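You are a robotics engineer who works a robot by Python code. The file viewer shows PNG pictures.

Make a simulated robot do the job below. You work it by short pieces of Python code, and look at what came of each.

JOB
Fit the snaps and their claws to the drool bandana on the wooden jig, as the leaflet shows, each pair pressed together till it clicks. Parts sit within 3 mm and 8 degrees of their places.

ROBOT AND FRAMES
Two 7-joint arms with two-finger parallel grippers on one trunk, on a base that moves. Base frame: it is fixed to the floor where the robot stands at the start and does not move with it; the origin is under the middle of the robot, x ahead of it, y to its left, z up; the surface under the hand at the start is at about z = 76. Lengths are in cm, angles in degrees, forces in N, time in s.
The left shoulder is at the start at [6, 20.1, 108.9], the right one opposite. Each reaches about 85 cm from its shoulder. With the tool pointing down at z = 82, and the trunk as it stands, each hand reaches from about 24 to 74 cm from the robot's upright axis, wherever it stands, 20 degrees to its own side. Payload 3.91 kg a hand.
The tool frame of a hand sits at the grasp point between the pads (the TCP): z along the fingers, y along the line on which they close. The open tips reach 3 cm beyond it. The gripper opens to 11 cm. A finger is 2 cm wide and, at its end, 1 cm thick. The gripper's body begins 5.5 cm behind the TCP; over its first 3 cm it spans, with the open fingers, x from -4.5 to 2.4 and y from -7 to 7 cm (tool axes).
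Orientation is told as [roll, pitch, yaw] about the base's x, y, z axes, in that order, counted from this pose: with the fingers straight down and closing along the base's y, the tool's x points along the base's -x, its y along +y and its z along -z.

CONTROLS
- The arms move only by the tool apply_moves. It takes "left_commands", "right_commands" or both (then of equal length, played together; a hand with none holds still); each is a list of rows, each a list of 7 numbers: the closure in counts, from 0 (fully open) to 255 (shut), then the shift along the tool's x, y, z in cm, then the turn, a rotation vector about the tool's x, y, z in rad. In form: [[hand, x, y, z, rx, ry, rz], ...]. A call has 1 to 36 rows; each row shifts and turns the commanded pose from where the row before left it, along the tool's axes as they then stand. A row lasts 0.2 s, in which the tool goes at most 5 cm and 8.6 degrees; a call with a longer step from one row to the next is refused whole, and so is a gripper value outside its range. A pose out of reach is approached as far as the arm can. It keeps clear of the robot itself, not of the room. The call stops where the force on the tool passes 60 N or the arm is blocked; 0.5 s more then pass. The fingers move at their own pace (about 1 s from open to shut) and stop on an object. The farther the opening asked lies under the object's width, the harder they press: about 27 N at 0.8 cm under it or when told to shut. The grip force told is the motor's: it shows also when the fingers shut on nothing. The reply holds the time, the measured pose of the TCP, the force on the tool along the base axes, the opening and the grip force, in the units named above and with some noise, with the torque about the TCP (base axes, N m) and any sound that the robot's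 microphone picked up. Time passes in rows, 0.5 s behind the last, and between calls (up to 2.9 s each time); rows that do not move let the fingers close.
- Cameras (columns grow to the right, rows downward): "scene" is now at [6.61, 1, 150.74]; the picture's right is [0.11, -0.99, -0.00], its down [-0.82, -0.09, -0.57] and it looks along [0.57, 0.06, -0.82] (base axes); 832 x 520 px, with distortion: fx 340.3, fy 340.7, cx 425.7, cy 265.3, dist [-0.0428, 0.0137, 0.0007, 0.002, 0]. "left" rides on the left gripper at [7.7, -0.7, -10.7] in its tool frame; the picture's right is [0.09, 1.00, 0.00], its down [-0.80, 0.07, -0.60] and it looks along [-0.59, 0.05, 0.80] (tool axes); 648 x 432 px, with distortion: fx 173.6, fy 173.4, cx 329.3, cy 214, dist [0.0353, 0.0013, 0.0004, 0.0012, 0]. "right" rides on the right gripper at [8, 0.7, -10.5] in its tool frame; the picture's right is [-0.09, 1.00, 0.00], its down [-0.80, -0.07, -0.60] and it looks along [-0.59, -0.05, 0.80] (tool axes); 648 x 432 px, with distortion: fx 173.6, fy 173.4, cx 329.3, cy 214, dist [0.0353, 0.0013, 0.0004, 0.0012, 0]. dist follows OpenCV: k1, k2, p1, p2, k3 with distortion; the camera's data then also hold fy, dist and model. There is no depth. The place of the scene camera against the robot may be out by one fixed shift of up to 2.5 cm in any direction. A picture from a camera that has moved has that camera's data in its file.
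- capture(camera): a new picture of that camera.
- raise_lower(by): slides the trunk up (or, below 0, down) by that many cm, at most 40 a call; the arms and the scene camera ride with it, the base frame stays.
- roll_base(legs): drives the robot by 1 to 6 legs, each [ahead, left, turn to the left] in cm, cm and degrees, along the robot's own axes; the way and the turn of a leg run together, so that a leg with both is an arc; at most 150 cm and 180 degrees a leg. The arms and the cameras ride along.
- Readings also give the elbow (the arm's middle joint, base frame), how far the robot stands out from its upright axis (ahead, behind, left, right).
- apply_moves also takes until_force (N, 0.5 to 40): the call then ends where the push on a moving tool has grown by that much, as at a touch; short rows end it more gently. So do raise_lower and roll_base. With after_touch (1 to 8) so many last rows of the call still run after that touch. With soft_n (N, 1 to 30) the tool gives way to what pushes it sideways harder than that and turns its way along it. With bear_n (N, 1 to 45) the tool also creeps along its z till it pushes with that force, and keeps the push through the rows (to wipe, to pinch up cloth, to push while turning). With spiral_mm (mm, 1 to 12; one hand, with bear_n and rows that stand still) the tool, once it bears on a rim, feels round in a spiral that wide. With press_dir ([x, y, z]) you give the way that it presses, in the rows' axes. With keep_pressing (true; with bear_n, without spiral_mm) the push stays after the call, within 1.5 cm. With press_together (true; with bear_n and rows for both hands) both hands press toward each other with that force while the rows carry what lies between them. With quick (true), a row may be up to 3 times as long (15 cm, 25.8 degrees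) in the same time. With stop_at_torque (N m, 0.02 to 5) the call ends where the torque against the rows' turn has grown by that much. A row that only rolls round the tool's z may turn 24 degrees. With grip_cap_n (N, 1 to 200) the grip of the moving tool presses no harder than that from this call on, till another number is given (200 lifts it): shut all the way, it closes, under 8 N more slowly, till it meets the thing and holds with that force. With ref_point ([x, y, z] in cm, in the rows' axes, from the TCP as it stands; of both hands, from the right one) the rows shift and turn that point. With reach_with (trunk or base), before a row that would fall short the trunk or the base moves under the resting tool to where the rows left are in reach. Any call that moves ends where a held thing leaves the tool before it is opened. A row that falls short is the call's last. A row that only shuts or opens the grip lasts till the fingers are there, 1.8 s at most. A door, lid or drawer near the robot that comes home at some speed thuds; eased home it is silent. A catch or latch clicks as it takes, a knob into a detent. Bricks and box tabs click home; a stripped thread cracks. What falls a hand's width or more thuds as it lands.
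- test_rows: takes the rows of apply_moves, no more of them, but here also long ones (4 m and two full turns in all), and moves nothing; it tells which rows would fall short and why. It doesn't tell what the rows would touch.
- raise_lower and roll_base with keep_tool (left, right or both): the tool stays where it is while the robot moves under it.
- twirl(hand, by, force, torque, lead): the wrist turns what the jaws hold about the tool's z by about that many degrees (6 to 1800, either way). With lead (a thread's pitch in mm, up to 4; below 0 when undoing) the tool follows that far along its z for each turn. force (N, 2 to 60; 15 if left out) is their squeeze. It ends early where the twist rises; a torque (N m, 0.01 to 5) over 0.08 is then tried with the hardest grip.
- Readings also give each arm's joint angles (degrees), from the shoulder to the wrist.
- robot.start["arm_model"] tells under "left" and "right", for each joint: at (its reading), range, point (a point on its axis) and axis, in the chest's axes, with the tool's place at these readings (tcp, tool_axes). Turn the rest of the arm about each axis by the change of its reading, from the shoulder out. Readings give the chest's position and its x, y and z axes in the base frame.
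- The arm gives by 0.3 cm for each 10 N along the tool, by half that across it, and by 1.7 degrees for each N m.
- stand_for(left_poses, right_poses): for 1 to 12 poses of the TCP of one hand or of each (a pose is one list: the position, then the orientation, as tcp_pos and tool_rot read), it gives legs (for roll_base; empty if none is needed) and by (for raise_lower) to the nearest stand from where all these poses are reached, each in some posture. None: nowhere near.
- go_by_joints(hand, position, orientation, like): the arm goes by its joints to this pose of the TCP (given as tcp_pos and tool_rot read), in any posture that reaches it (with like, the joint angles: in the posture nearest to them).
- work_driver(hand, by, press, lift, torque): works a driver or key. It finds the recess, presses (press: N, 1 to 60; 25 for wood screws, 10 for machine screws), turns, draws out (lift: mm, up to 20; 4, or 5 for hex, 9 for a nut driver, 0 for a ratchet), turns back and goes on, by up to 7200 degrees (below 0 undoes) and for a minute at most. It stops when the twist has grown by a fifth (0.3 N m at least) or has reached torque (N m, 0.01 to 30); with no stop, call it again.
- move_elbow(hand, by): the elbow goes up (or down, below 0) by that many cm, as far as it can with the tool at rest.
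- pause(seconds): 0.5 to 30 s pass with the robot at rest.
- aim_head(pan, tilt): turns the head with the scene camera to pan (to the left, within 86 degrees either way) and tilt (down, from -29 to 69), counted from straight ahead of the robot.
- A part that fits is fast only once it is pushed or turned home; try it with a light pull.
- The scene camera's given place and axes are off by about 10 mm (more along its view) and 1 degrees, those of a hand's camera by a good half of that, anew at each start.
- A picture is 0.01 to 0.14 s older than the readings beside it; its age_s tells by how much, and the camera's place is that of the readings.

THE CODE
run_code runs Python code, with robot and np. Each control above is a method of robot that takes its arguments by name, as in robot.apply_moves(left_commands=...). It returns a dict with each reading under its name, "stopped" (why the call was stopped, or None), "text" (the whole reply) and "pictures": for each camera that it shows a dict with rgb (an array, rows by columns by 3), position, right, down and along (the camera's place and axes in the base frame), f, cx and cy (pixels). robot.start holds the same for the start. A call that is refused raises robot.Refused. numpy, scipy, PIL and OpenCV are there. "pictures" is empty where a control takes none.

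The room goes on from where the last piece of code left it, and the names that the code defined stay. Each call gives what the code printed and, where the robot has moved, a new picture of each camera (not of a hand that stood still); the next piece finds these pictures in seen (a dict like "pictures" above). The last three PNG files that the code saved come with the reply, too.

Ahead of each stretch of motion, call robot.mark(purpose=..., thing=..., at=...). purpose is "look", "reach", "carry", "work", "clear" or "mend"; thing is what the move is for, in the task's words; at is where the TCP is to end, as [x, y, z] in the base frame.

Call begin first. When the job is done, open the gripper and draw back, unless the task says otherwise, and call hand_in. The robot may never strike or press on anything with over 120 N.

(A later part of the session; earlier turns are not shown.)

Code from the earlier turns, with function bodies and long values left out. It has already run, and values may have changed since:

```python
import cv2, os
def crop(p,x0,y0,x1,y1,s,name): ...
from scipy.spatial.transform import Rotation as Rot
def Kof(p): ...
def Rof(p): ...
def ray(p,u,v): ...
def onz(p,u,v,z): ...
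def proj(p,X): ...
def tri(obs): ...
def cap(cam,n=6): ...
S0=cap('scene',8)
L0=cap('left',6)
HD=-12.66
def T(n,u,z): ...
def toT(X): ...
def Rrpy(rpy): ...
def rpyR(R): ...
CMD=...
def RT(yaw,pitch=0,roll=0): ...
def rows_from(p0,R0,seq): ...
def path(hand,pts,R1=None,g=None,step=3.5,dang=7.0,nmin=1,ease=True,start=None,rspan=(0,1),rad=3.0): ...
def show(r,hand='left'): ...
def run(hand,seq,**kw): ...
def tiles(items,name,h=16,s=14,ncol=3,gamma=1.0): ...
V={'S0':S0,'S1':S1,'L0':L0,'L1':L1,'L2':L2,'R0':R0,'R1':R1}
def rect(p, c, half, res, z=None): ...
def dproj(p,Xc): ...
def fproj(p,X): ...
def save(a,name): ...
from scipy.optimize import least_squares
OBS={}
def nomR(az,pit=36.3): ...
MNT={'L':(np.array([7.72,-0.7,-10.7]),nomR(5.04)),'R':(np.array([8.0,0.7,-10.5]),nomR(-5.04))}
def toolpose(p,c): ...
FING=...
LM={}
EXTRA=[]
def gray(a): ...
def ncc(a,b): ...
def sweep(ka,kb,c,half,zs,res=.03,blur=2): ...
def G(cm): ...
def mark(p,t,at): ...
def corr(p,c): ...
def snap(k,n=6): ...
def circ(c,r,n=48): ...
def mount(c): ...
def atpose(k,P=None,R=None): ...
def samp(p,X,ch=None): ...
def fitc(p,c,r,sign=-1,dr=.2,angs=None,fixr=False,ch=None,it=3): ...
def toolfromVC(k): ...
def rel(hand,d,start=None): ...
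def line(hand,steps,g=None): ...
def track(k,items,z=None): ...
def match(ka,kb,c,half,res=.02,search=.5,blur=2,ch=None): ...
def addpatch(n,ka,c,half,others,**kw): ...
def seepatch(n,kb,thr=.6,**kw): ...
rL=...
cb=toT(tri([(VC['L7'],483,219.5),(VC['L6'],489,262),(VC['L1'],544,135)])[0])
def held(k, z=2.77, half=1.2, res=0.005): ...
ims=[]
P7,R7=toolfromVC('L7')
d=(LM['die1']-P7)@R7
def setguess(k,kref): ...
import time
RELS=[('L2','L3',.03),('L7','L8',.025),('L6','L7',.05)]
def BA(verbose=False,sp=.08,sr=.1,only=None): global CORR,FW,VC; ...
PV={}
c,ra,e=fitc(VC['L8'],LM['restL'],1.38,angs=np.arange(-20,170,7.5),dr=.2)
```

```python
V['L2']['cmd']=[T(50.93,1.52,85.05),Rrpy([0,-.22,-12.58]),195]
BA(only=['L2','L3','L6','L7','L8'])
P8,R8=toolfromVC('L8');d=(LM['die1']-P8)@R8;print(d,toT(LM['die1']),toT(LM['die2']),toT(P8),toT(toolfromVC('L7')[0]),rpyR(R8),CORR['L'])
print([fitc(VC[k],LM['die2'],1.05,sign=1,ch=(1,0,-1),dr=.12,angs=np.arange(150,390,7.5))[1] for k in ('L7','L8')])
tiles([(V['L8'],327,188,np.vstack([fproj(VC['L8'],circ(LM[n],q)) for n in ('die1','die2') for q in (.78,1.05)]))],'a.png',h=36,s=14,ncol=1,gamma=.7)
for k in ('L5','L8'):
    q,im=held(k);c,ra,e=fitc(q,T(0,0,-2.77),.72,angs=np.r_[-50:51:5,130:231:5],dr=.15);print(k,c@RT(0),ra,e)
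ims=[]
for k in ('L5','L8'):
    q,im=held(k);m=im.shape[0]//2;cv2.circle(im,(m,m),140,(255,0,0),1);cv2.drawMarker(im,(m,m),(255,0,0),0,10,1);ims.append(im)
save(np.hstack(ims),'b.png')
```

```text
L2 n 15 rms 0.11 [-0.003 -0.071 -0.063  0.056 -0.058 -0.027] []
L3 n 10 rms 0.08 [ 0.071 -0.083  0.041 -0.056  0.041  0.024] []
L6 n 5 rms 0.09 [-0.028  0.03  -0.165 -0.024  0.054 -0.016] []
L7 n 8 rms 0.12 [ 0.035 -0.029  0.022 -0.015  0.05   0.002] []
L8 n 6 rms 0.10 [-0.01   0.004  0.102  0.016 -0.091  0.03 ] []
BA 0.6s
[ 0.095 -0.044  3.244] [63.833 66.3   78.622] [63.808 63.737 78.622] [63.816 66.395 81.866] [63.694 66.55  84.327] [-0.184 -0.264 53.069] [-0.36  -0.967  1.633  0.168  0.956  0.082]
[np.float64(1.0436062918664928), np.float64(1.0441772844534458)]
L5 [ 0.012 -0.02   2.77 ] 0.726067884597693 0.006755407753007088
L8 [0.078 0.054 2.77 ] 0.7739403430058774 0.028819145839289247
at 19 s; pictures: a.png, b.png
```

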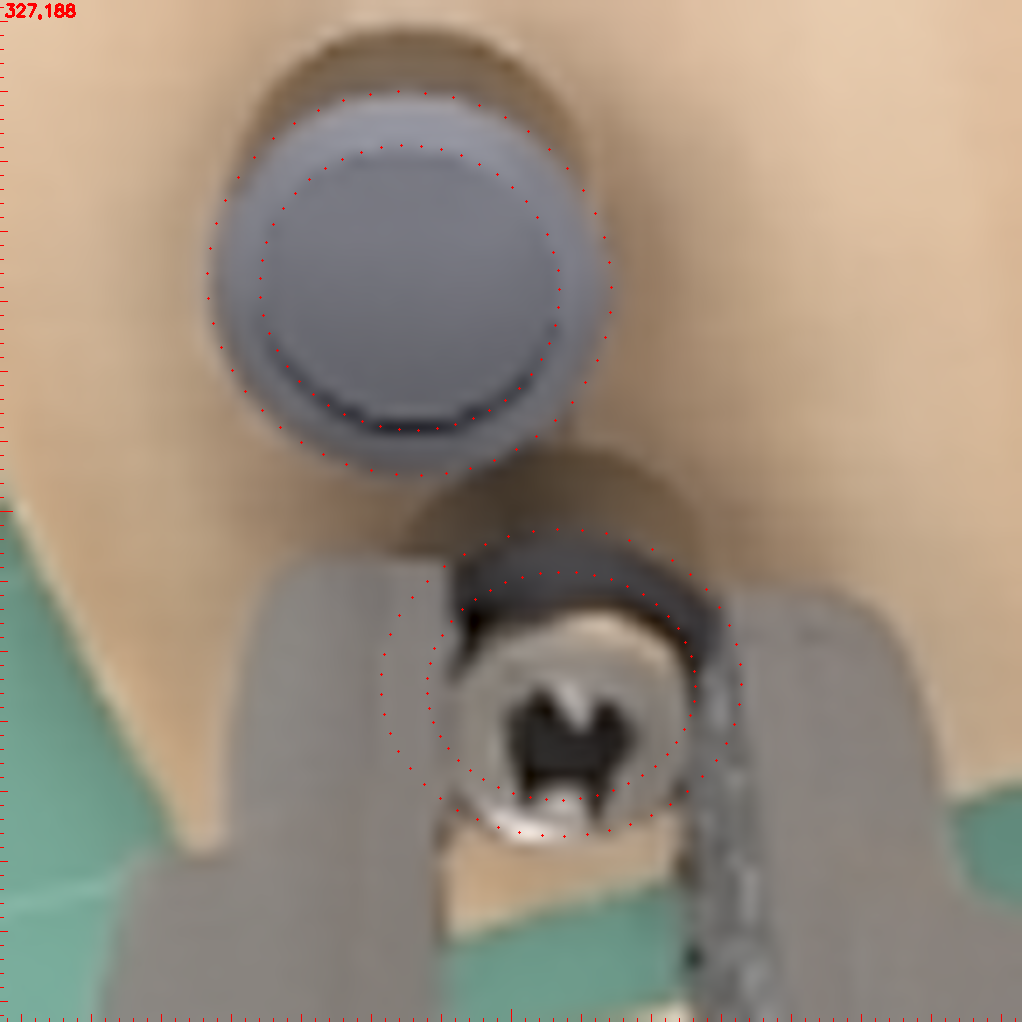

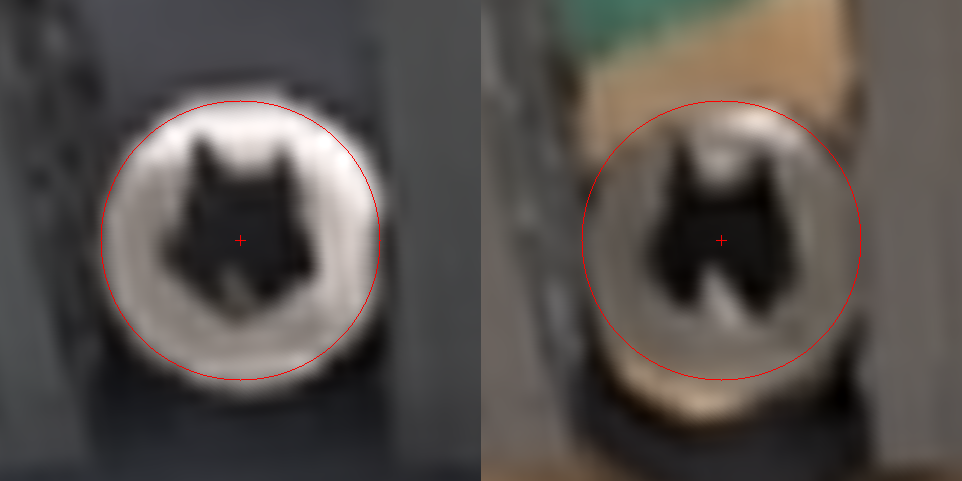

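```python
def resync(hand,k,kref):
    # after a stop: take the command from the seen displacement
    Pr,Rr=toolfromVC(kref);Pk,Rk=toolfromVC(k);Pc,Rc=V[kref]['cmd'][:2]
    CMD[hand][0]=Pc+Rc@(Rr.T@(Pk-Pr));V[k]['cmd'][0]=CMD[hand][0].copy();print('moved',Rr.T@(Pk-Pr))
def jigL(k,die2=True):
    if die2:
        c,ra,e=fitc(VC[k],LM['die2'],1.05,sign=1,ch=(1,0,-1),dr=.25,angs=np.arange(150,390,7.5),it=4);OBS[(k,'die2')]=(fproj(VC[k],c),.15);print('   die2',toT(c-LM['die2']),ra,e)
    c,ra,e=fitc(VC[k],LM['restL'],1.38,angs=np.arange(-20,170,7.5),dr=.25);print('   rest',toT(c-LM['restL']),ra,e);OBS[(k,'restL')]=(fproj(VC[k],c),.5)
    for n in ('txtL','txtL1','txtL2','bob'): seepatch(n,k,blur=3)
r=run('left',line('left',[(.05,-.02,.08)]+[(0,0,.04)]*14),until_force=3)
p=snap('L9');jigL('L9');BA(only=['L9']);resync('left','L9','L8')
P9,R9=toolfromVC('L9');print((LM['die1']-P9)@R9,toT(LM['die1']))
tiles([(V['L9'],327,188,np.vstack([fproj(VC['L9'],circ(LM[n],q)) for n in ('die1','die2') for q in (.78,1.05)]))],'a.png',h=36,s=14,ncol=1,gamma=.7)
```

```text
t 21.6 stopped: stopped in row 11 (left hand): the force on the tool changed by as much as was asked; the commanded pose now lies on the row's line, as far along as the tool got |T [63.739 66.393 81.65 ] rot [ 0.   -0.1  65.66] F [-0.1, 0.1, -0.6] tq [0.02, -0.02, -0.01] gap 1.4 gf 13.6
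    left joints allow a turn about the tool's z of : [230.0, -160.0]
    stopped in row 11 (left hand) : the force on the tool changed by as much as was asked; the commanded pose now lies on the row's line, as far along as the tool got
   cmd T [63.683 66.336 81.163]
L9 tool by cam [63.723 66.323 81.513] [-0.074 -0.328 65.62 ]
   die2 [-0.081 -0.065  0.   ] 1.0312804383533236 0.006578257757012403
   rest [-0.076  0.017  0.   ] 1.3538333014158443 0.013684808957767382
   txtL L9 [-0.04 -0.04] 0.98
   txtL1 L9 [-0.033 -0.051] 0.98
   txtL2 L9 [-0.041 -0.028] 0.98
   bob L9 [ 0.016 -0.08 ] 0.99
L9 n 6 rms 0.06 [ 0.041  0.004  0.066 -0.026 -0.041  0.053] []
BA 0.3s
moved [0.069 0.013 0.257]
[ 0.002 -0.057  3.036] [63.829 66.323 78.544]
at 22 s; pictures: scene, a.png
```

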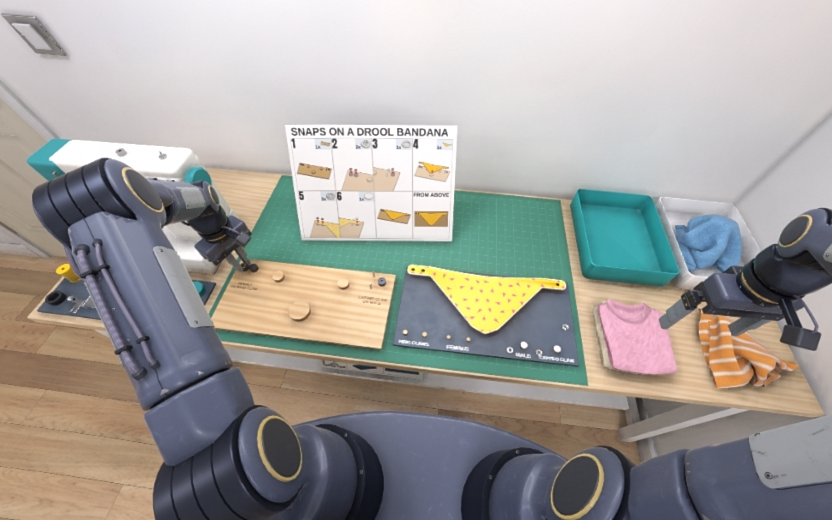

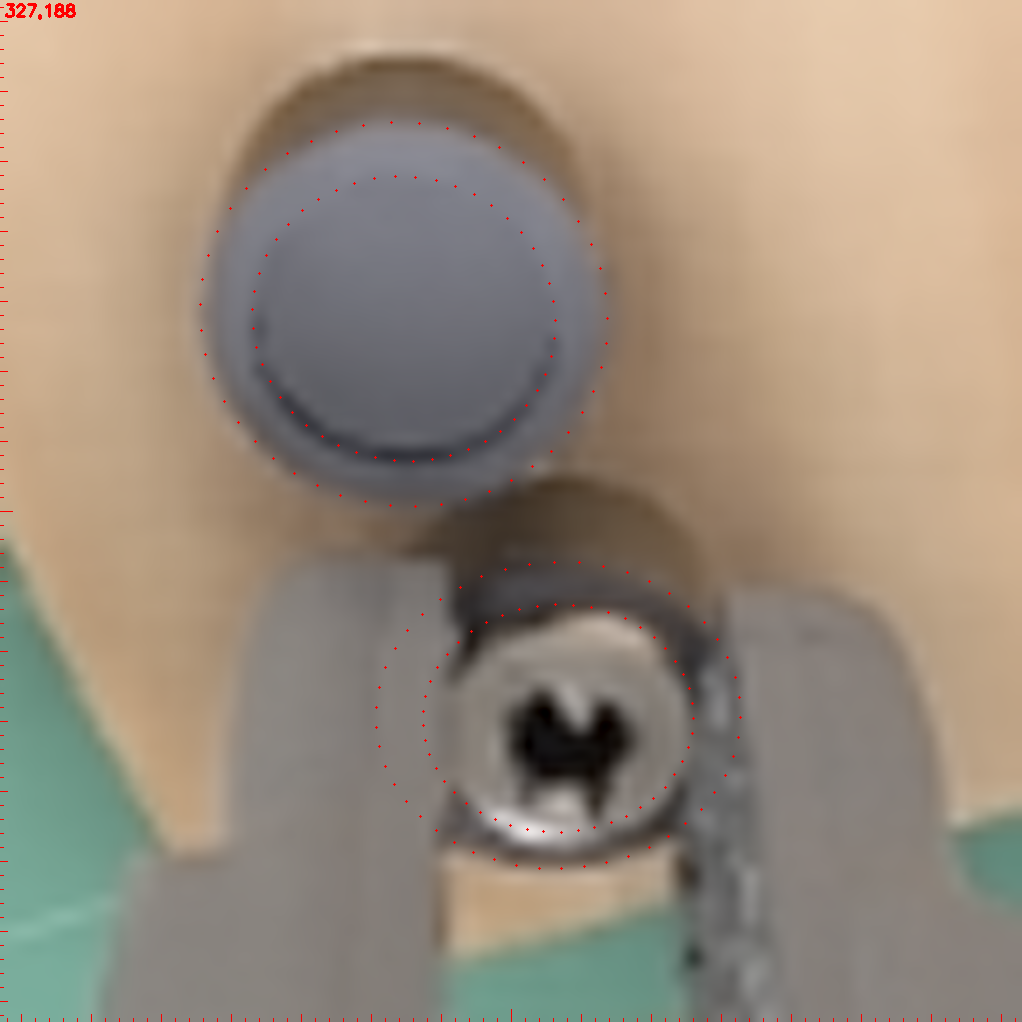

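```python
r=run('left',line('left',[(.005,-.04,0),(0,0,0)]))
mark("clear","first ring claw",CMD['left'][0]+[0,0,3])
r=run('left',line('left',[(0,0,0)],g=G(2.1)))
p=snap('L10');setguess('L10','L9');jigL('L10');BA(only=['L10'])
P,R=toolfromVC('L10');print((LM['die1']-P)@R)
tiles([(V['L10'],327,188,np.vstack([fproj(VC['L10'],circ(LM[n],q)) for n in ('die1','die2') for q in (1.05,)]))],'a.png',h=36,s=14,ncol=1,gamma=.7)
```

```text
t 22.1 stopped: None |T [63.838 66.406 81.47 ] rot [ 0.   -0.1  65.66] F [-0.4, -0.3, 1.9] tq [0.02, -0.01, -0.01] gap 1.4 gf 13.4
    left joints allow a turn about the tool's z of : [230.0, -160.0]
   cmd T [63.68  66.311 81.546]
t 23.3 stopped: None |T [63.808 66.358 81.47 ] rot [ 0.1  -0.1  65.96] F [0.6, -0.8, 0.6] tq [0.01, -0.02, 0.01] gap 2.05 gf 0.2
    left_mean force : [0.0, 0.14, 0.68]
    right_mean force : [0.0, 0.07, -0.23]
    left joints allow a turn about the tool's z of : [230.0, -160.0]
   cmd T [63.68  66.311 81.546]
L10 tool by cam [63.872 66.359 81.466] [ 0.089 -0.258 65.831]
   die2 [-0.017  0.005  0.   ] 1.050005000086079 0.006352832226829377
   rest [-0.061  0.022  0.   ] 1.3611528419287071 0.014322228935646688
   txtL L10 [-0.005  0.028] 0.97
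   txtL1 L10 [0.011 0.028] 0.97
   txtL2 L10 [-0.013  0.03 ] 0.98
   bob L10 [0.077 0.034] 0.99
L10 n 6 rms 0.07 [-0.042 -0.03   0.084 -0.028  0.004  0.08 ] []
BA 0.6s
[-0.022 -0.008  3.053]
at 23 s; pictures: scene, left, a.png
```

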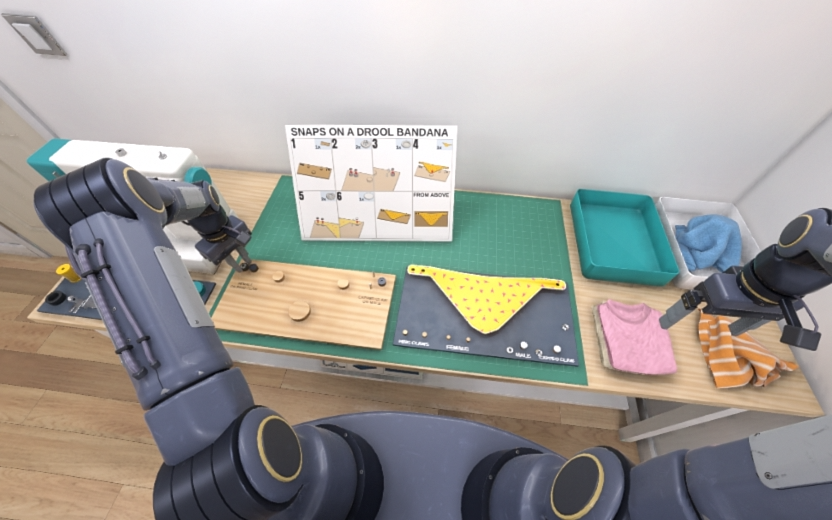

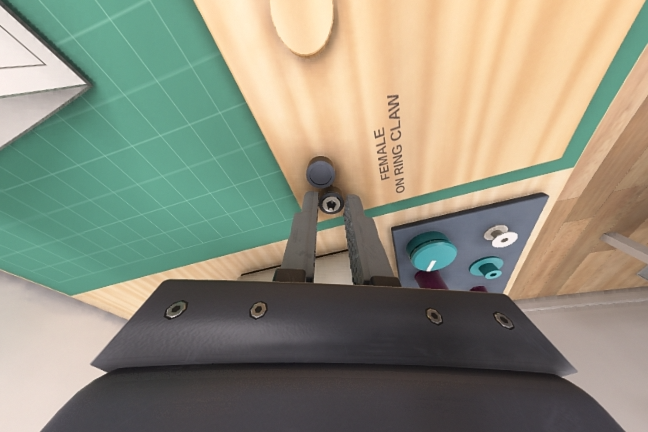

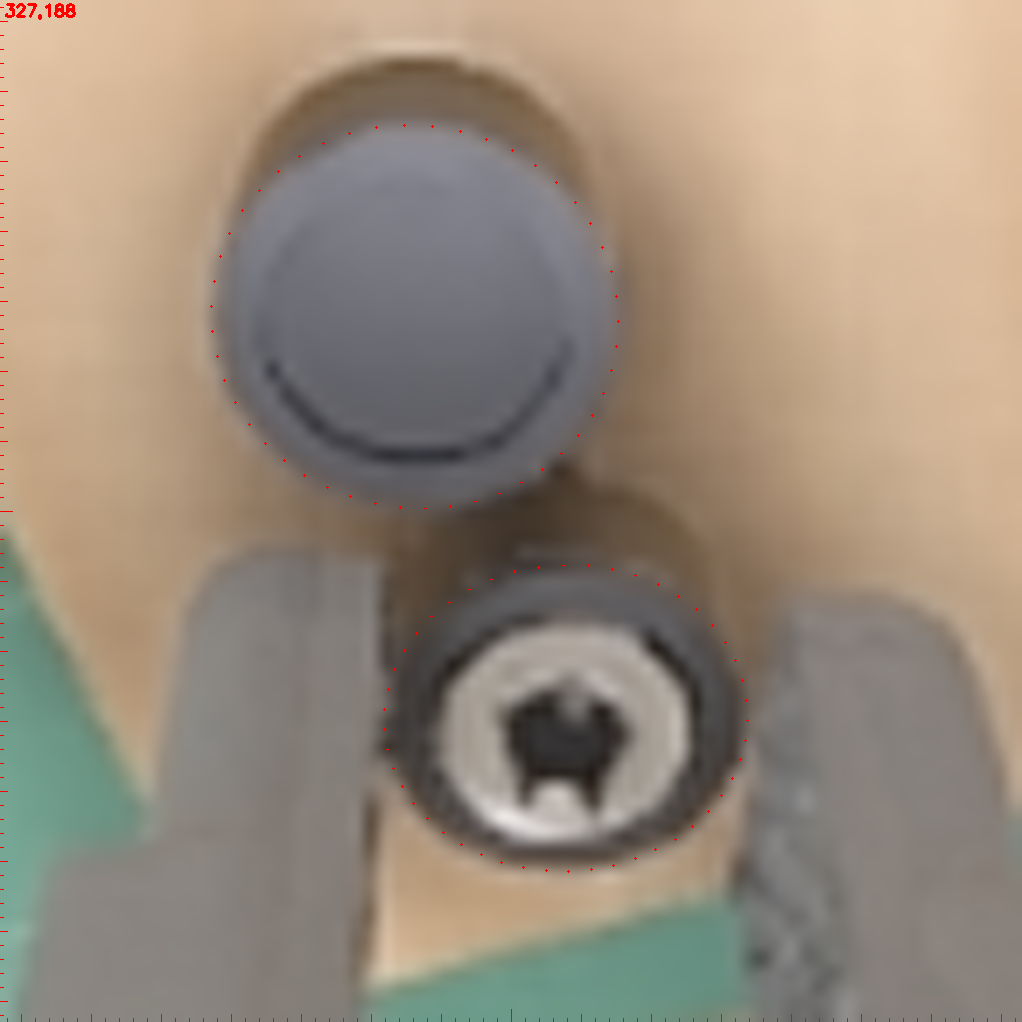

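```python
for h in (.1,.15,.2):
    c,ra,e=fitc(VC['L10'],LM['die1']+[0,0,h],.7,dr=.15);print(h,(c-LM['die1'])@R,ra,e)
print(toT(LM['o2']),toT(toolfromVC('L3')[0]),toT(V['L3']['cmd'][0]),toT(toolfromVC('L5')[0]),toT(V['L5']['cmd'][0]))
o2=toT(LM['o2'])
mark("reach","second ring claw",T(o2[0],o2[1],80.05))
P0=toT(CMD['left'][0])
r=run('left',path('left',[T(P0[0],P0[1],86),T(55,28,87),T(o2[0],o2[1],85.5),T(o2[0],o2[1],80.8)],RT(0),G(2.1),step=4.5,rspan=(.05,.9),rad=3))
p=snap('L11')
track('L11',(('o2',.72),('x1',.72),('cap',.78),('p4',.41),('p3',.41),('p2',.52),('p1',.52),('x2',.73)))
BA(only=['L11'])
P,R=toolfromVC('L11');print('o2 in tool',(LM['o2']-P)@R,toT(P))
tiles([(p,332,205)],'a.png',h=50,s=9,ncol=1,gamma=.8)
```

```text
0.1 [-0.022 -0.012 -0.1  ] 0.7214660223127417 0.01426749429258798
0.15 [ 0.01  -0.017 -0.15 ] 0.7184006055268075 0.014423696445504243
0.2 [ 0.042 -0.021 -0.2  ] 0.7151864310620721 0.014465568020231998
[49.286 -1.883 77.232] [50.085  4.134 80.828] [50.15  4.2  80.9 ] [50.194  4.146 80.006] [50.18  4.18 80.05]
t 28.5 stopped: None |T [49.296 -1.861 80.6  ] rot [ 0.    0.2  -0.24] F [0.1, 0.0, -0.9] tq [0.02, -0.01, 0.01] gap 2.05 gf 0.0
    left joints allow a turn about the tool's z of : [260.0, -160.0]
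   cmd T [49.286 -1.883 80.8  ]
L11 tool by cam [49.322 -1.814 80.54 ] [-0.088  0.063 -0.275]
   o2 [-0.011  0.059] 0.722 0.012
   x1 [-0.006  0.084] 0.717 0.022
   cap [-0.005  0.092] 0.767 0.017
   p4 [-0.025  0.052] 0.405 0.012
   p3 [-0.01   0.047] 0.41 0.023
   p2 [-0.034  0.001] 0.522 0.021
   p1 [-0.049  0.001] 0.535 0.03
   x2 [0.009 0.08 ] 0.734 0.029
L11 n 8 rms 0.06 [-0.012 -0.048  0.019  0.013  0.009 -0.039] []
BA 0.5s
o2 in tool [0.026 0.    3.334] [49.319 -1.866 80.558]
at 28 s; pictures: scene, left, a.png
```

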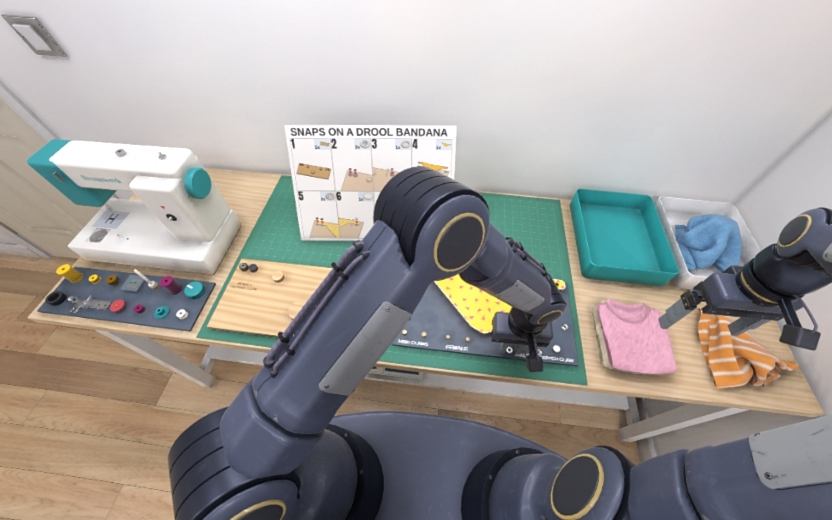

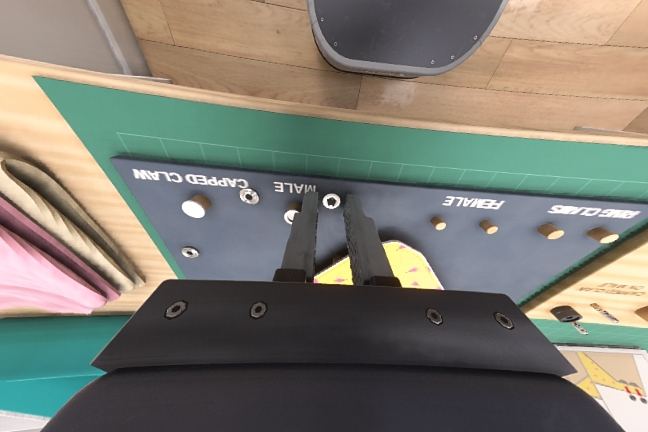

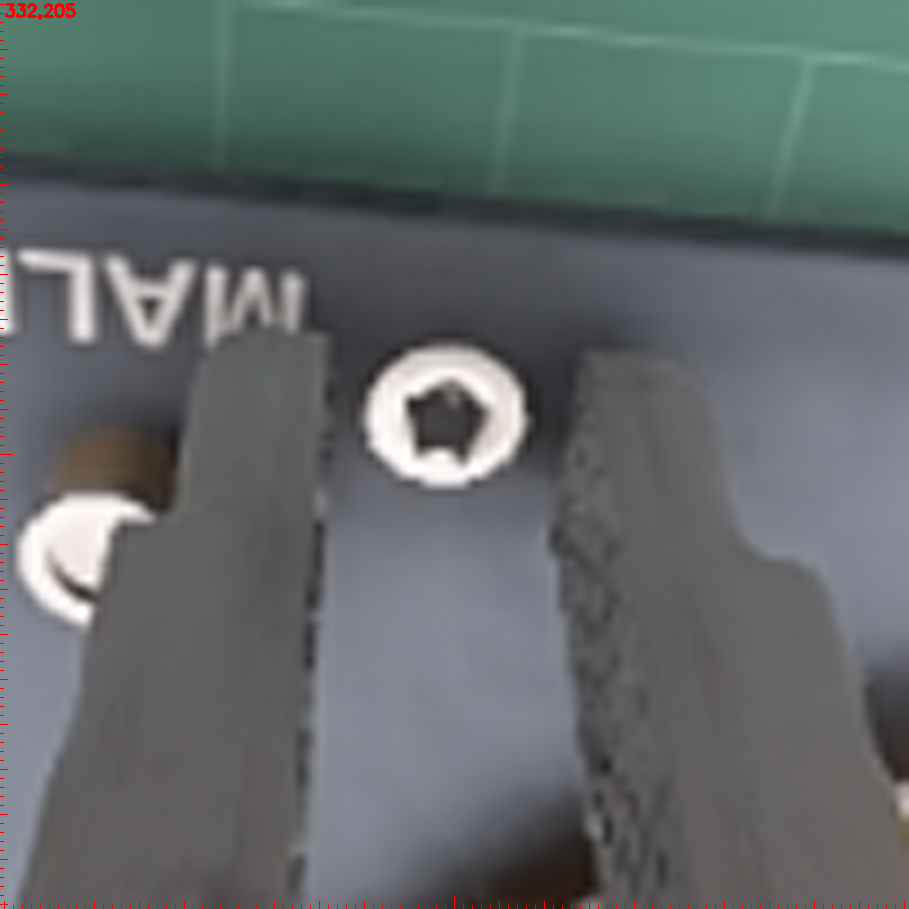

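```python
r=run('left',line('left',[(.02,.01,.3),(0,0,.15),(0,0,.07),(0,0,0)]))
p=snap('L12');setguess('L12','L11')
MAT2=(('x1',.72),('cap',.78),('p4',.41),('p3',.41),('p2',.52),('p1',.52),('x2',.73))
track('L12',MAT2+(('o2',.72),));BA(only=['L12'])
P,R=toolfromVC('L12');d=(LM['o2']-P)@R;print('o2 in tool',d,toT(P))
if abs(d[2]-2.80)<.05 and np.abs(d[:2]).max()<.1:
    r=run('left',line('left',[(0,0,0)],g=255),grip_cap_n=14)
    p=snap('L13')
    q,im=held('L13',z=d[2]);c,ra,e=fitc(q,T(0,0,-d[2]),.72,angs=np.r_[-50:51:5,130:231:5],dr=.15);print(c@RT(0),ra,e)
tiles([(p,332,205)],'a.png',h=50,s=9,ncol=1,gamma=.8)
```

```text
t 29.4 stopped: None |T [49.334 -1.709 80.12 ] rot [ 0.    0.2  -0.24] F [-0.2, 0.1, 1.1] tq [-0.02, 0.01, 0.03] gap 2.05 gf 0.1
    left joints allow a turn about the tool's z of : [260.0, -160.0]
   cmd T [49.266 -1.873 80.28 ]
L12 tool by cam [49.28  -1.836 80.39 ] [-0.078 -0.004 -0.209]
   x1 [-0.129  0.059] 0.703 0.024
   cap [-0.136  0.112] 0.756 0.014
   p4 [-0.134 -0.153] 0.407 0.01
   p3 [-0.134 -0.202] 0.401 0.019
   p2 [-0.117 -0.278] 0.523 0.02
   p1 [-0.113 -0.313] 0.529 0.025
   x2 [-0.198  0.134] 0.714 0.03
   o2 [-0.12  -0.026] 0.711 0.013
L12 n 8 rms 0.06 [ 0.037 -0.009 -0.177  0.001  0.033 -0.054] []
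BA 0.5s
o2 in tool [ 0.031 -0.021  2.958] [49.312 -1.845 80.208]
at 29 s; pictures: scene, left, a.png
```

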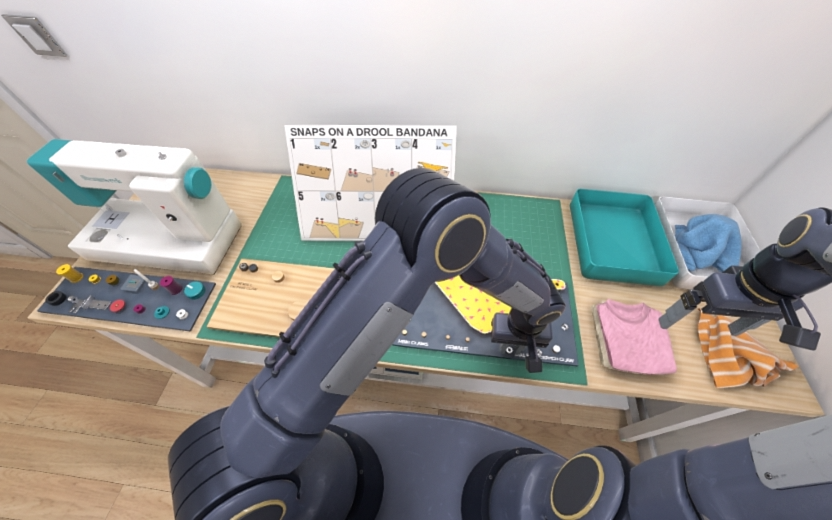

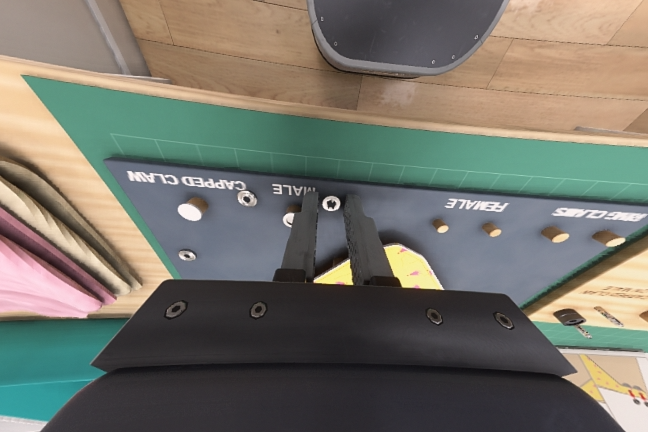

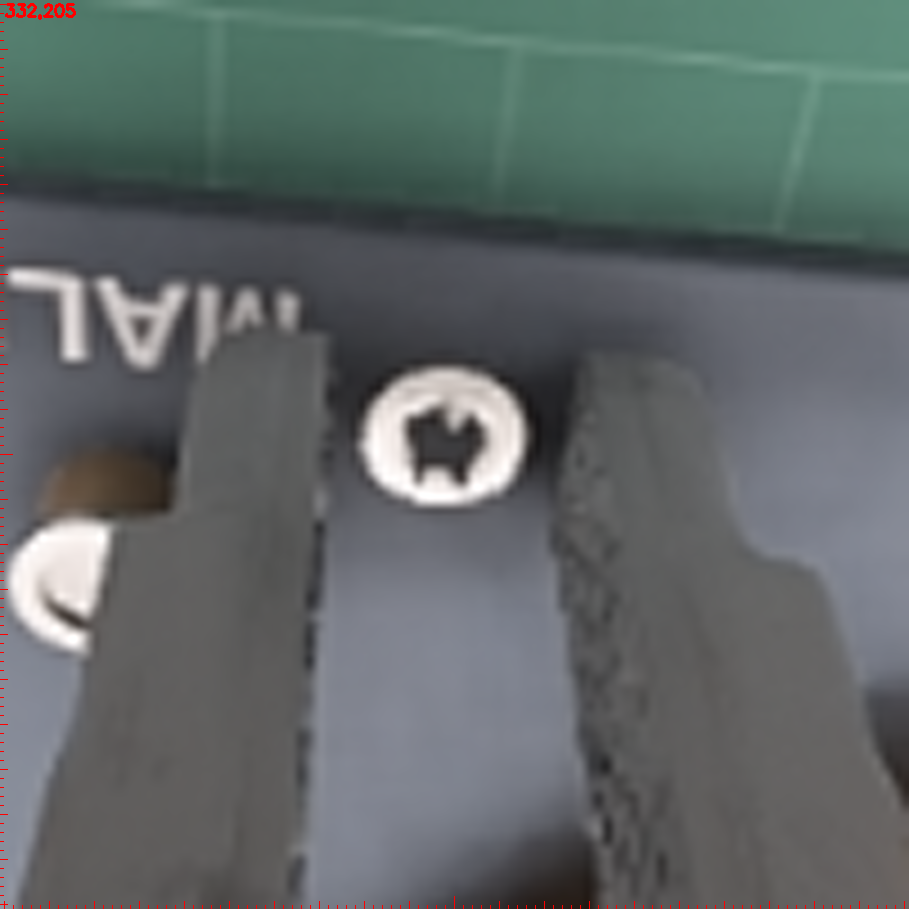

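```python
p=snap('L13');setguess('L13','L12');track('L13',MAT2+(('o2',.72),));BA(only=['L13'])
P,R=toolfromVC('L13');d=(LM['o2']-P)@R;print('o2 in tool',d,toT(P))
r=run('left',line('left',[(d[0]*.7,0,d[2]-2.795),(0,0,0)]))
r=run('left',line('left',[(0,0,0)],g=255),grip_cap_n=14)
p=snap('L14');setguess('L14','L13');track('L14',MAT2);BA(only=['L14'])
P,R=toolfromVC('L14');d=(LM['o2']-P)@R;print('o2 in tool',d,toT(P))
q,im=held('L14',z=d[2]);c,ra,e=fitc(q,T(0,0,-d[2]),.72,angs=np.r_[-50:51:5,130:231:5],dr=.15);HOLD=c@RT(0);print(HOLD,ra,e)
tiles([(p,332,205)],'a.png',h=30,s=14,ncol=1,gamma=.8)
```

```text
L13 tool by cam [49.28  -1.836 80.39 ] [-0.078 -0.004 -0.209]
   x1 [-0.006  0.001] 0.712 0.024
   cap [ 0.008 -0.003] 0.766 0.014
   p4 [-0.003 -0.003] 0.413 0.01
   p3 [-0.008  0.   ] 0.406 0.019
   p2 [ 0.004 -0.004] 0.53 0.02
   p1 [-0.001 -0.004] 0.54 0.026
   x2 [ 0.013 -0.005] 0.722 0.03
   o2 [-0.005 -0.002] 0.72 0.013
L13 n 8 rms 0.04 [ 0.03  -0.01  -0.154  0.006  0.025 -0.045] []
BA 0.7s
o2 in tool [ 0.033 -0.021  2.958] [49.307 -1.845 80.232]
t 29.9 stopped: None |T [49.312 -1.837 79.92 ] rot [ 0.    0.2  -0.24] F [1.1, 0.6, 0.1] tq [-0.01, -0.03, -0.03] gap 2.05 gf 0.0
    left joints allow a turn about the tool's z of : [260.0, -160.0]
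   cmd T [49.244 -1.873 80.117]
t 31.0 stopped: None |T [49.331 -1.833 79.91 ] rot [ 0.   -0.2  -0.24] F [1.4, 0.0, 1.9] tq [0.01, -0.02, 0.0] gap 1.38 gf 12.7
    left_mean force : [-0.11, 0.31, 1.64]
    right_mean force : [0.1, 0.29, 0.19]
    left joints allow a turn about the tool's z of : [260.0, -160.0]
   cmd T [49.244 -1.873 80.117]
L14 tool by cam [49.32  -1.777 80.064] [ 0.119 -0.459 -0.123]
   x1 [-0.015 -0.016] 0.715 0.023
   cap [-0.001 -0.026] 0.77 0.014
   p4 [-0.037 -0.018] 0.404 0.012
   p3 [-0.038 -0.033] 0.412 0.02
   p2 [-0.068 -0.074] 0.52 0.022
   p1 [-0.079 -0.122] 0.538 0.026
   x2 [-0.028 -0.01 ] 0.735 0.028
L14 n 7 rms 0.06 [-0.025 -0.041 -0.01  -0.033  0.031 -0.107] []
BA 0.7s
o2 in tool [ 0.048 -0.021  2.772] [49.302 -1.844 80.05 ]
[-0.009 -0.014  2.772] 0.726053934456067 0.008189263246255397
at 31 s; pictures: scene, left, a.png
```

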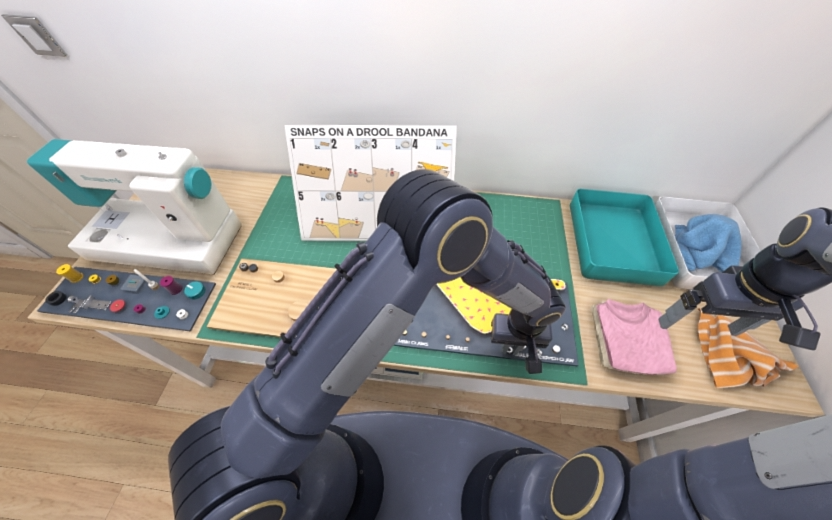

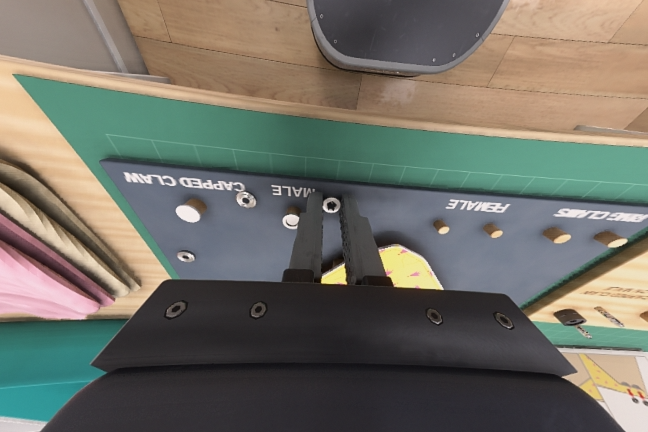

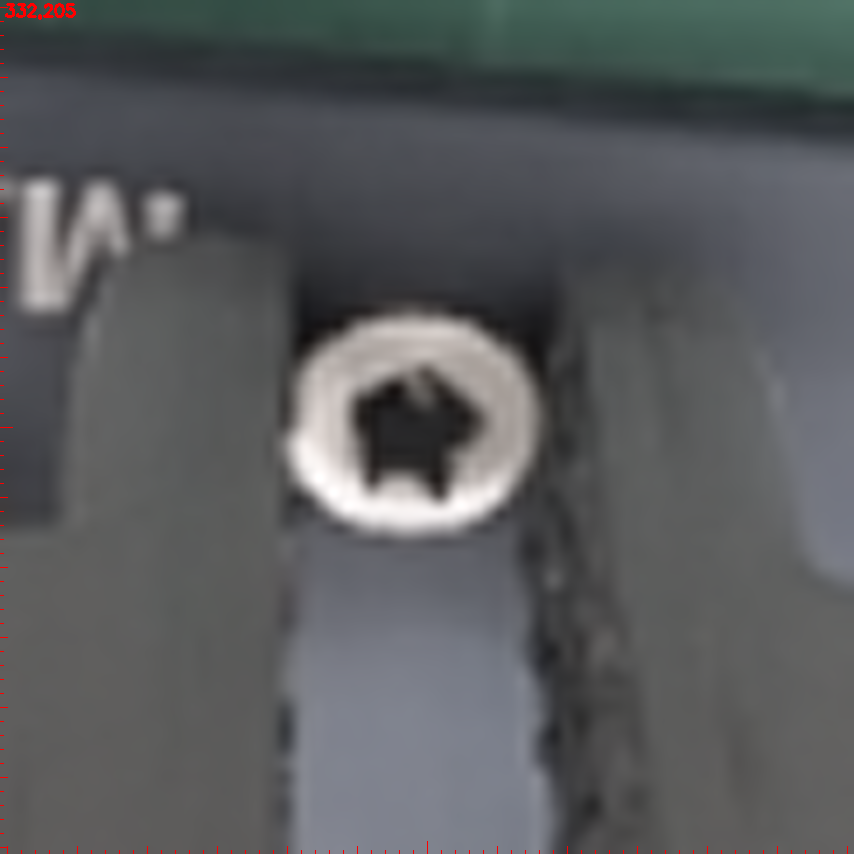

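```python
dd=toT(LM['die2']);P0=toT(CMD['left'][0])
mark("carry","second ring claw",LM['die2']+[0,0,3])
seq=path('left',[T(P0[0],P0[1],85),T(55,28,86),T(dd[0]-.12,dd[1],85.5),T(dd[0]-.12,dd[1],82.2)],RT(72.3),step=4.5,rspan=(.08,.92),rad=3)
r=run('left',seq+[seq[-1]])
p=snap('L15');jigL('L15',die2=False);BA(only=['L15'])
P,R=toolfromVC('L15');print((LM['die2']-P)@R)
tiles([(V['L15'],330,200,np.vstack([fproj(VC['L15'],circ(LM[n],q)) for n in ('die1','die2') for q in (1.05,)]))],'a.png',h=36,s=14,ncol=1,gamma=.7)
```

```text
t 35.8 stopped: None |T [63.825 63.82  82.09 ] rot [ 0.3   0.1  71.86] F [0.1, -0.6, -0.8] tq [0.01, 0.01, 0.03] gap 1.38 gf 13.0
    left joints allow a turn about the tool's z of : [240.0, -160.0]
   cmd T [63.697 63.767 82.2  ]
L15 tool by cam [63.789 63.859 82.096] [ 0.356 -0.085 72.017]
   rest [-0.054  0.004  0.   ] 1.3554958712016982 0.009945442676222022
   txtL L15 [-0.044 -0.001] 0.93
   txtL1 L15 [-0.036 -0.001] 0.95
   txtL2 L15 [-0.034  0.002] 0.98
   bob L15 [-0.054  0.017] 0.98
L15 n 5 rms 0.07 [ 0.03  -0.006  0.004 -0.009 -0.013  0.002] []
BA 0.4s
[ 0.099 -0.039  3.604]
at 36 s; pictures: scene, left, a.png
```

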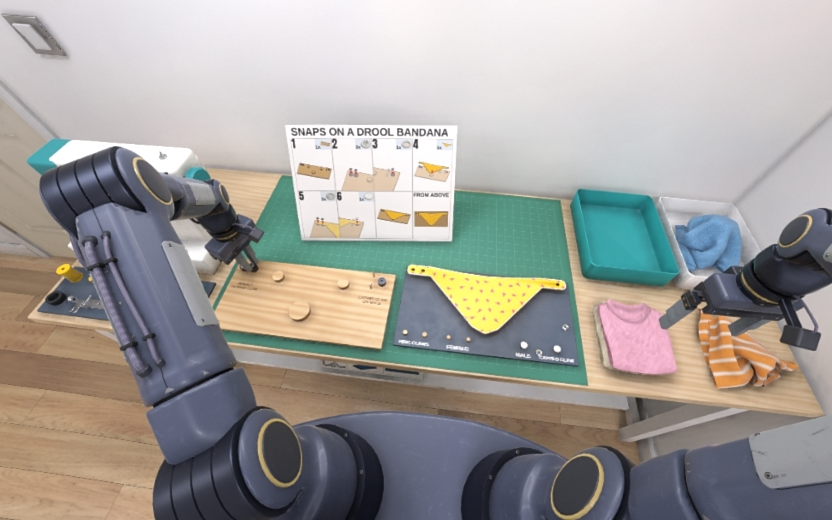

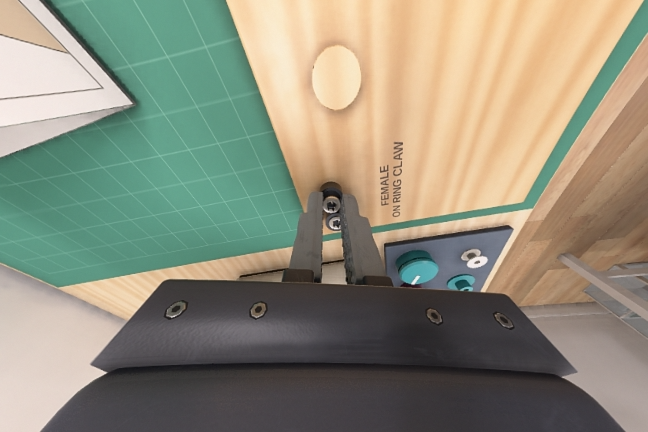

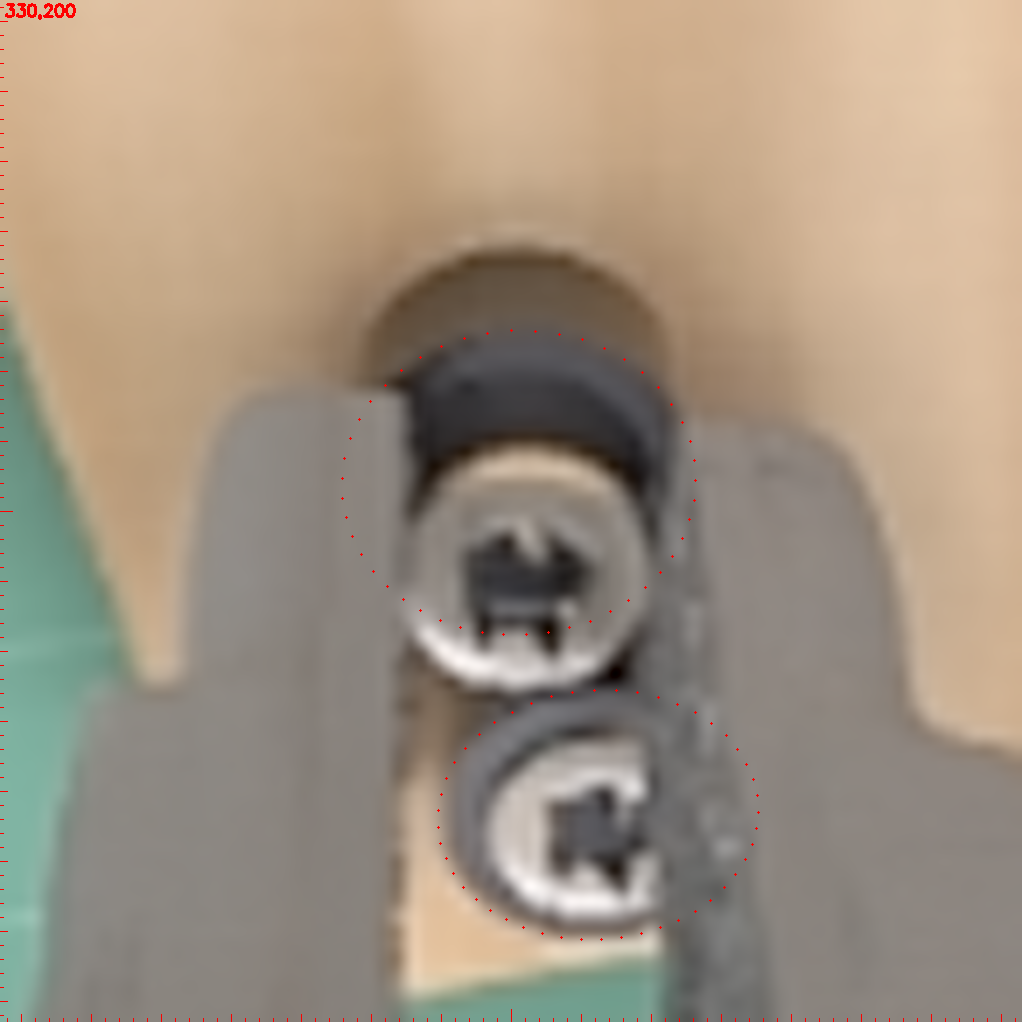

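```python
r=run('left',line('left',[(.11,-.025,.25),(0,0,.15)]+[(0,0,.05)]*10),until_force=3)
p=snap('L16');jigL('L16',die2=False);BA(only=['L16']);resync('left','L16','L15')
P,R=toolfromVC('L16');print((LM['die2']-P)@R)
tiles([(V['L16'],330,200,np.vstack([fproj(VC['L16'],circ(LM[n],q)) for n in ('die1','die2') for q in (1.05,)]))],'a.png',h=36,s=14,ncol=1,gamma=.7)
```

```text
t 38.6 stopped: stopped in row 11 (left hand): the force on the tool changed by as much as was asked; the commanded pose now lies on the row's line, as far along as the tool got |T [63.757 63.712 81.44 ] rot [ 0.3   0.1  71.86] F [-0.4, -0.5, 0.1] tq [-0.03, -0.01, 0.03] gap 1.38 gf 12.8
    left joints allow a turn about the tool's z of : [240.0, -160.0]
    stopped in row 11 (left hand) : the force on the tool changed by as much as was asked; the commanded pose now lies on the row's line, as far along as the tool got
   cmd T [63.687 63.654 81.3  ]
L16 tool by cam [63.727 63.634 81.708] [ 0.262 -0.11  71.994]
   rest [-0.061 -0.022  0.   ] 1.3845001518608118 0.011104784261434474
   txtL L16 [-0.105  0.097] 0.91
   txtL1 L16 [-0.105  0.12 ] 0.95
   txtL2 L16 [-0.105  0.07 ] 0.97
   bob L16 [-0.224  0.257] 0.98
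L16 n 5 rms 0.09 [ 0.042 -0.003 -0.116 -0.029 -0.019  0.009] []
BA 1.0s
moved [ 0.221 -0.029  0.536]
[-0.123  0.     3.075]
at 39 s; pictures: scene, left, a.png
```

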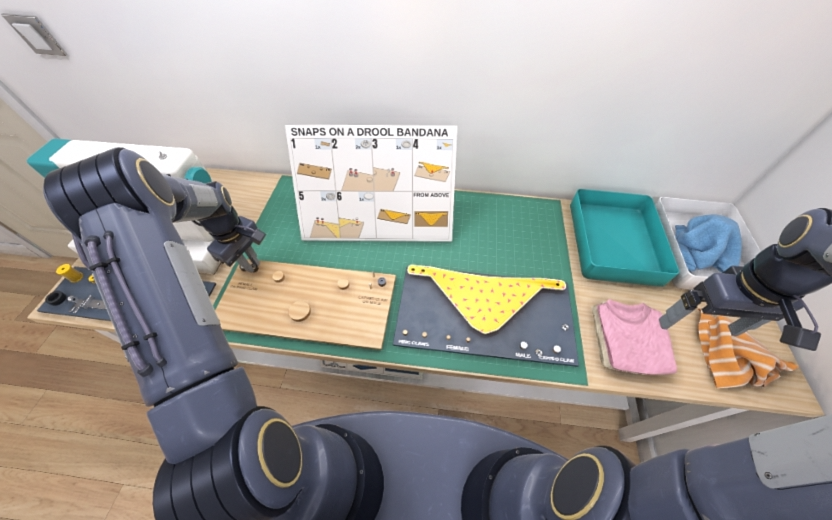

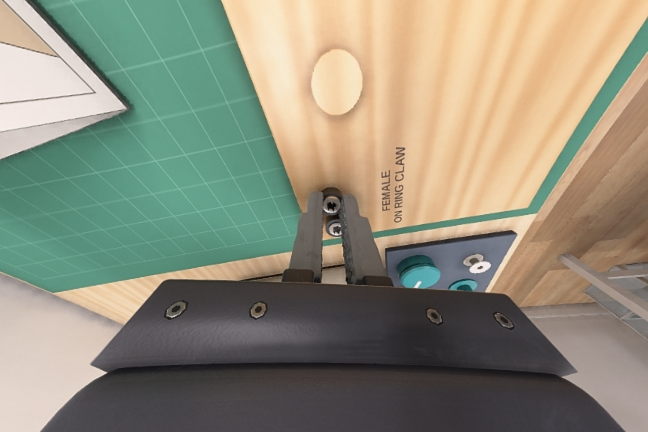

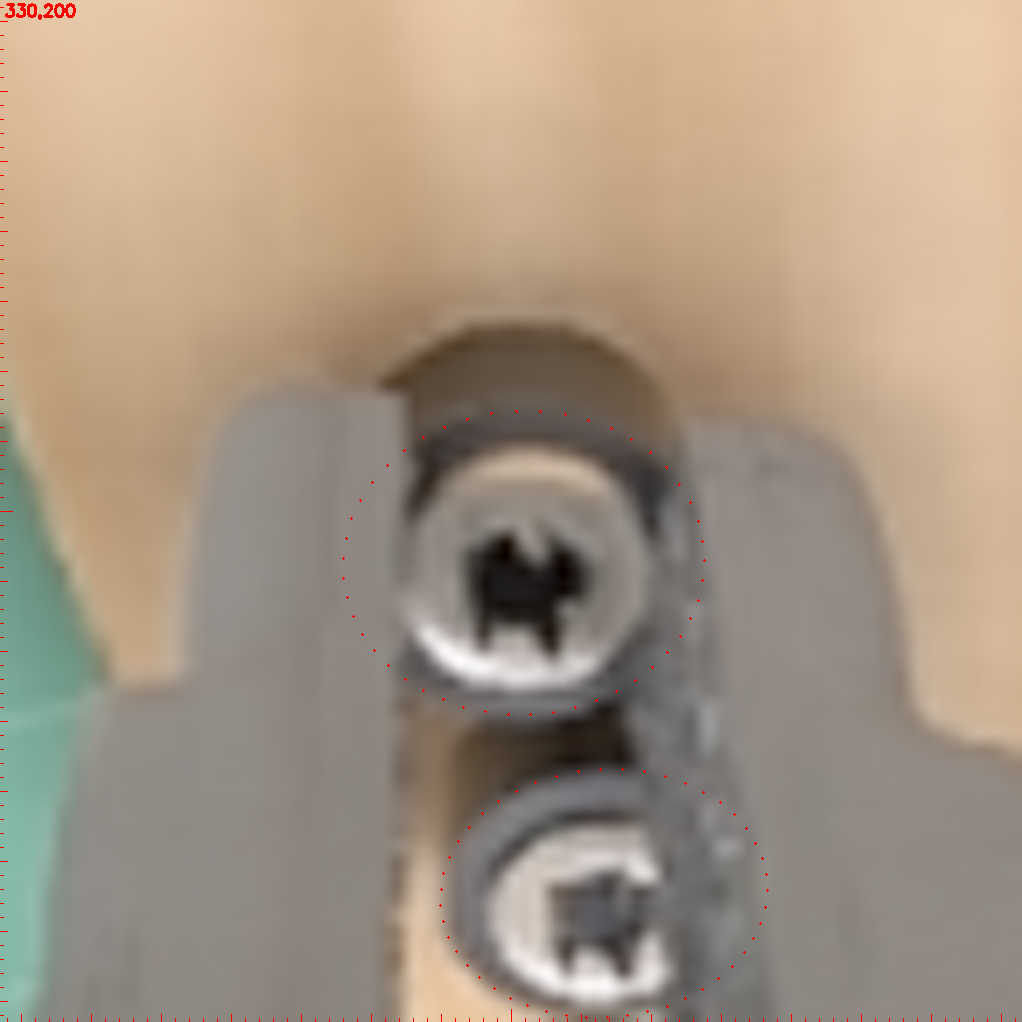

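```python
r=run('left',line('left',[(-.07,.005,0),(0,0,0)]))
p=snap('L17');setguess('L17','L16');jigL('L17',die2=False);BA(only=['L17'])
e=fproj(VC['L17'],LM['die2'])-fproj(VC['L10'],LM['die1'])-[0,.2];print('px error',e)
if np.abs(e).max()<.4:
    mark("clear","second ring claw",CMD['left'][0]+[0,0,3])
    r=run('left',line('left',[(0,0,0)],g=G(2.3)))
    p=snap('L18');setguess('L18','L17');jigL('L18',die2=False);BA(only=['L18']);p=VC['L18']
    for h in (.1,.15,.2):
        c,ra,e=fitc(p,LM['die2']+[0,0,h],.7,dr=.15);print(h,(c-LM['die2'])@R,ra,e)
tiles([(p,330,205,np.vstack([fproj(p,circ(LM[n],q)) for n in ('die1','die2') for q in (1.05,)]))],'a.png',h=36,s=14,ncol=1,gamma=.7)
```

```text
t 39.0 stopped: None |T [63.697 63.842 81.62 ] rot [ 0.3   0.1  71.86] F [0.1, -0.1, -0.4] tq [-0.02, 0.01, -0.02] gap 1.38 gf 13.1
    left joints allow a turn about the tool's z of : [240.0, -160.0]
   cmd T [63.675 63.616 81.664]
L17 tool by cam [63.71  63.818 81.609] [ 0.281 -0.185 71.992]
   rest [ 0.036 -0.025  0.   ] 1.3626086276057792 0.012482047112417108
   txtL L17 [ 0.043 -0.025] 0.92
   txtL1 L17 [ 0.049 -0.027] 0.95
   txtL2 L17 [ 0.049 -0.026] 0.97
   bob L17 [ 0.053 -0.036] 0.98
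L17 n 5 rms 0.05 [ 0.011 -0.078 -0.017 -0.033 -0.004  0.015] []
BA 0.4s
px error [-0.631 -0.16 ]
at 39 s; pictures: scene, a.png
```

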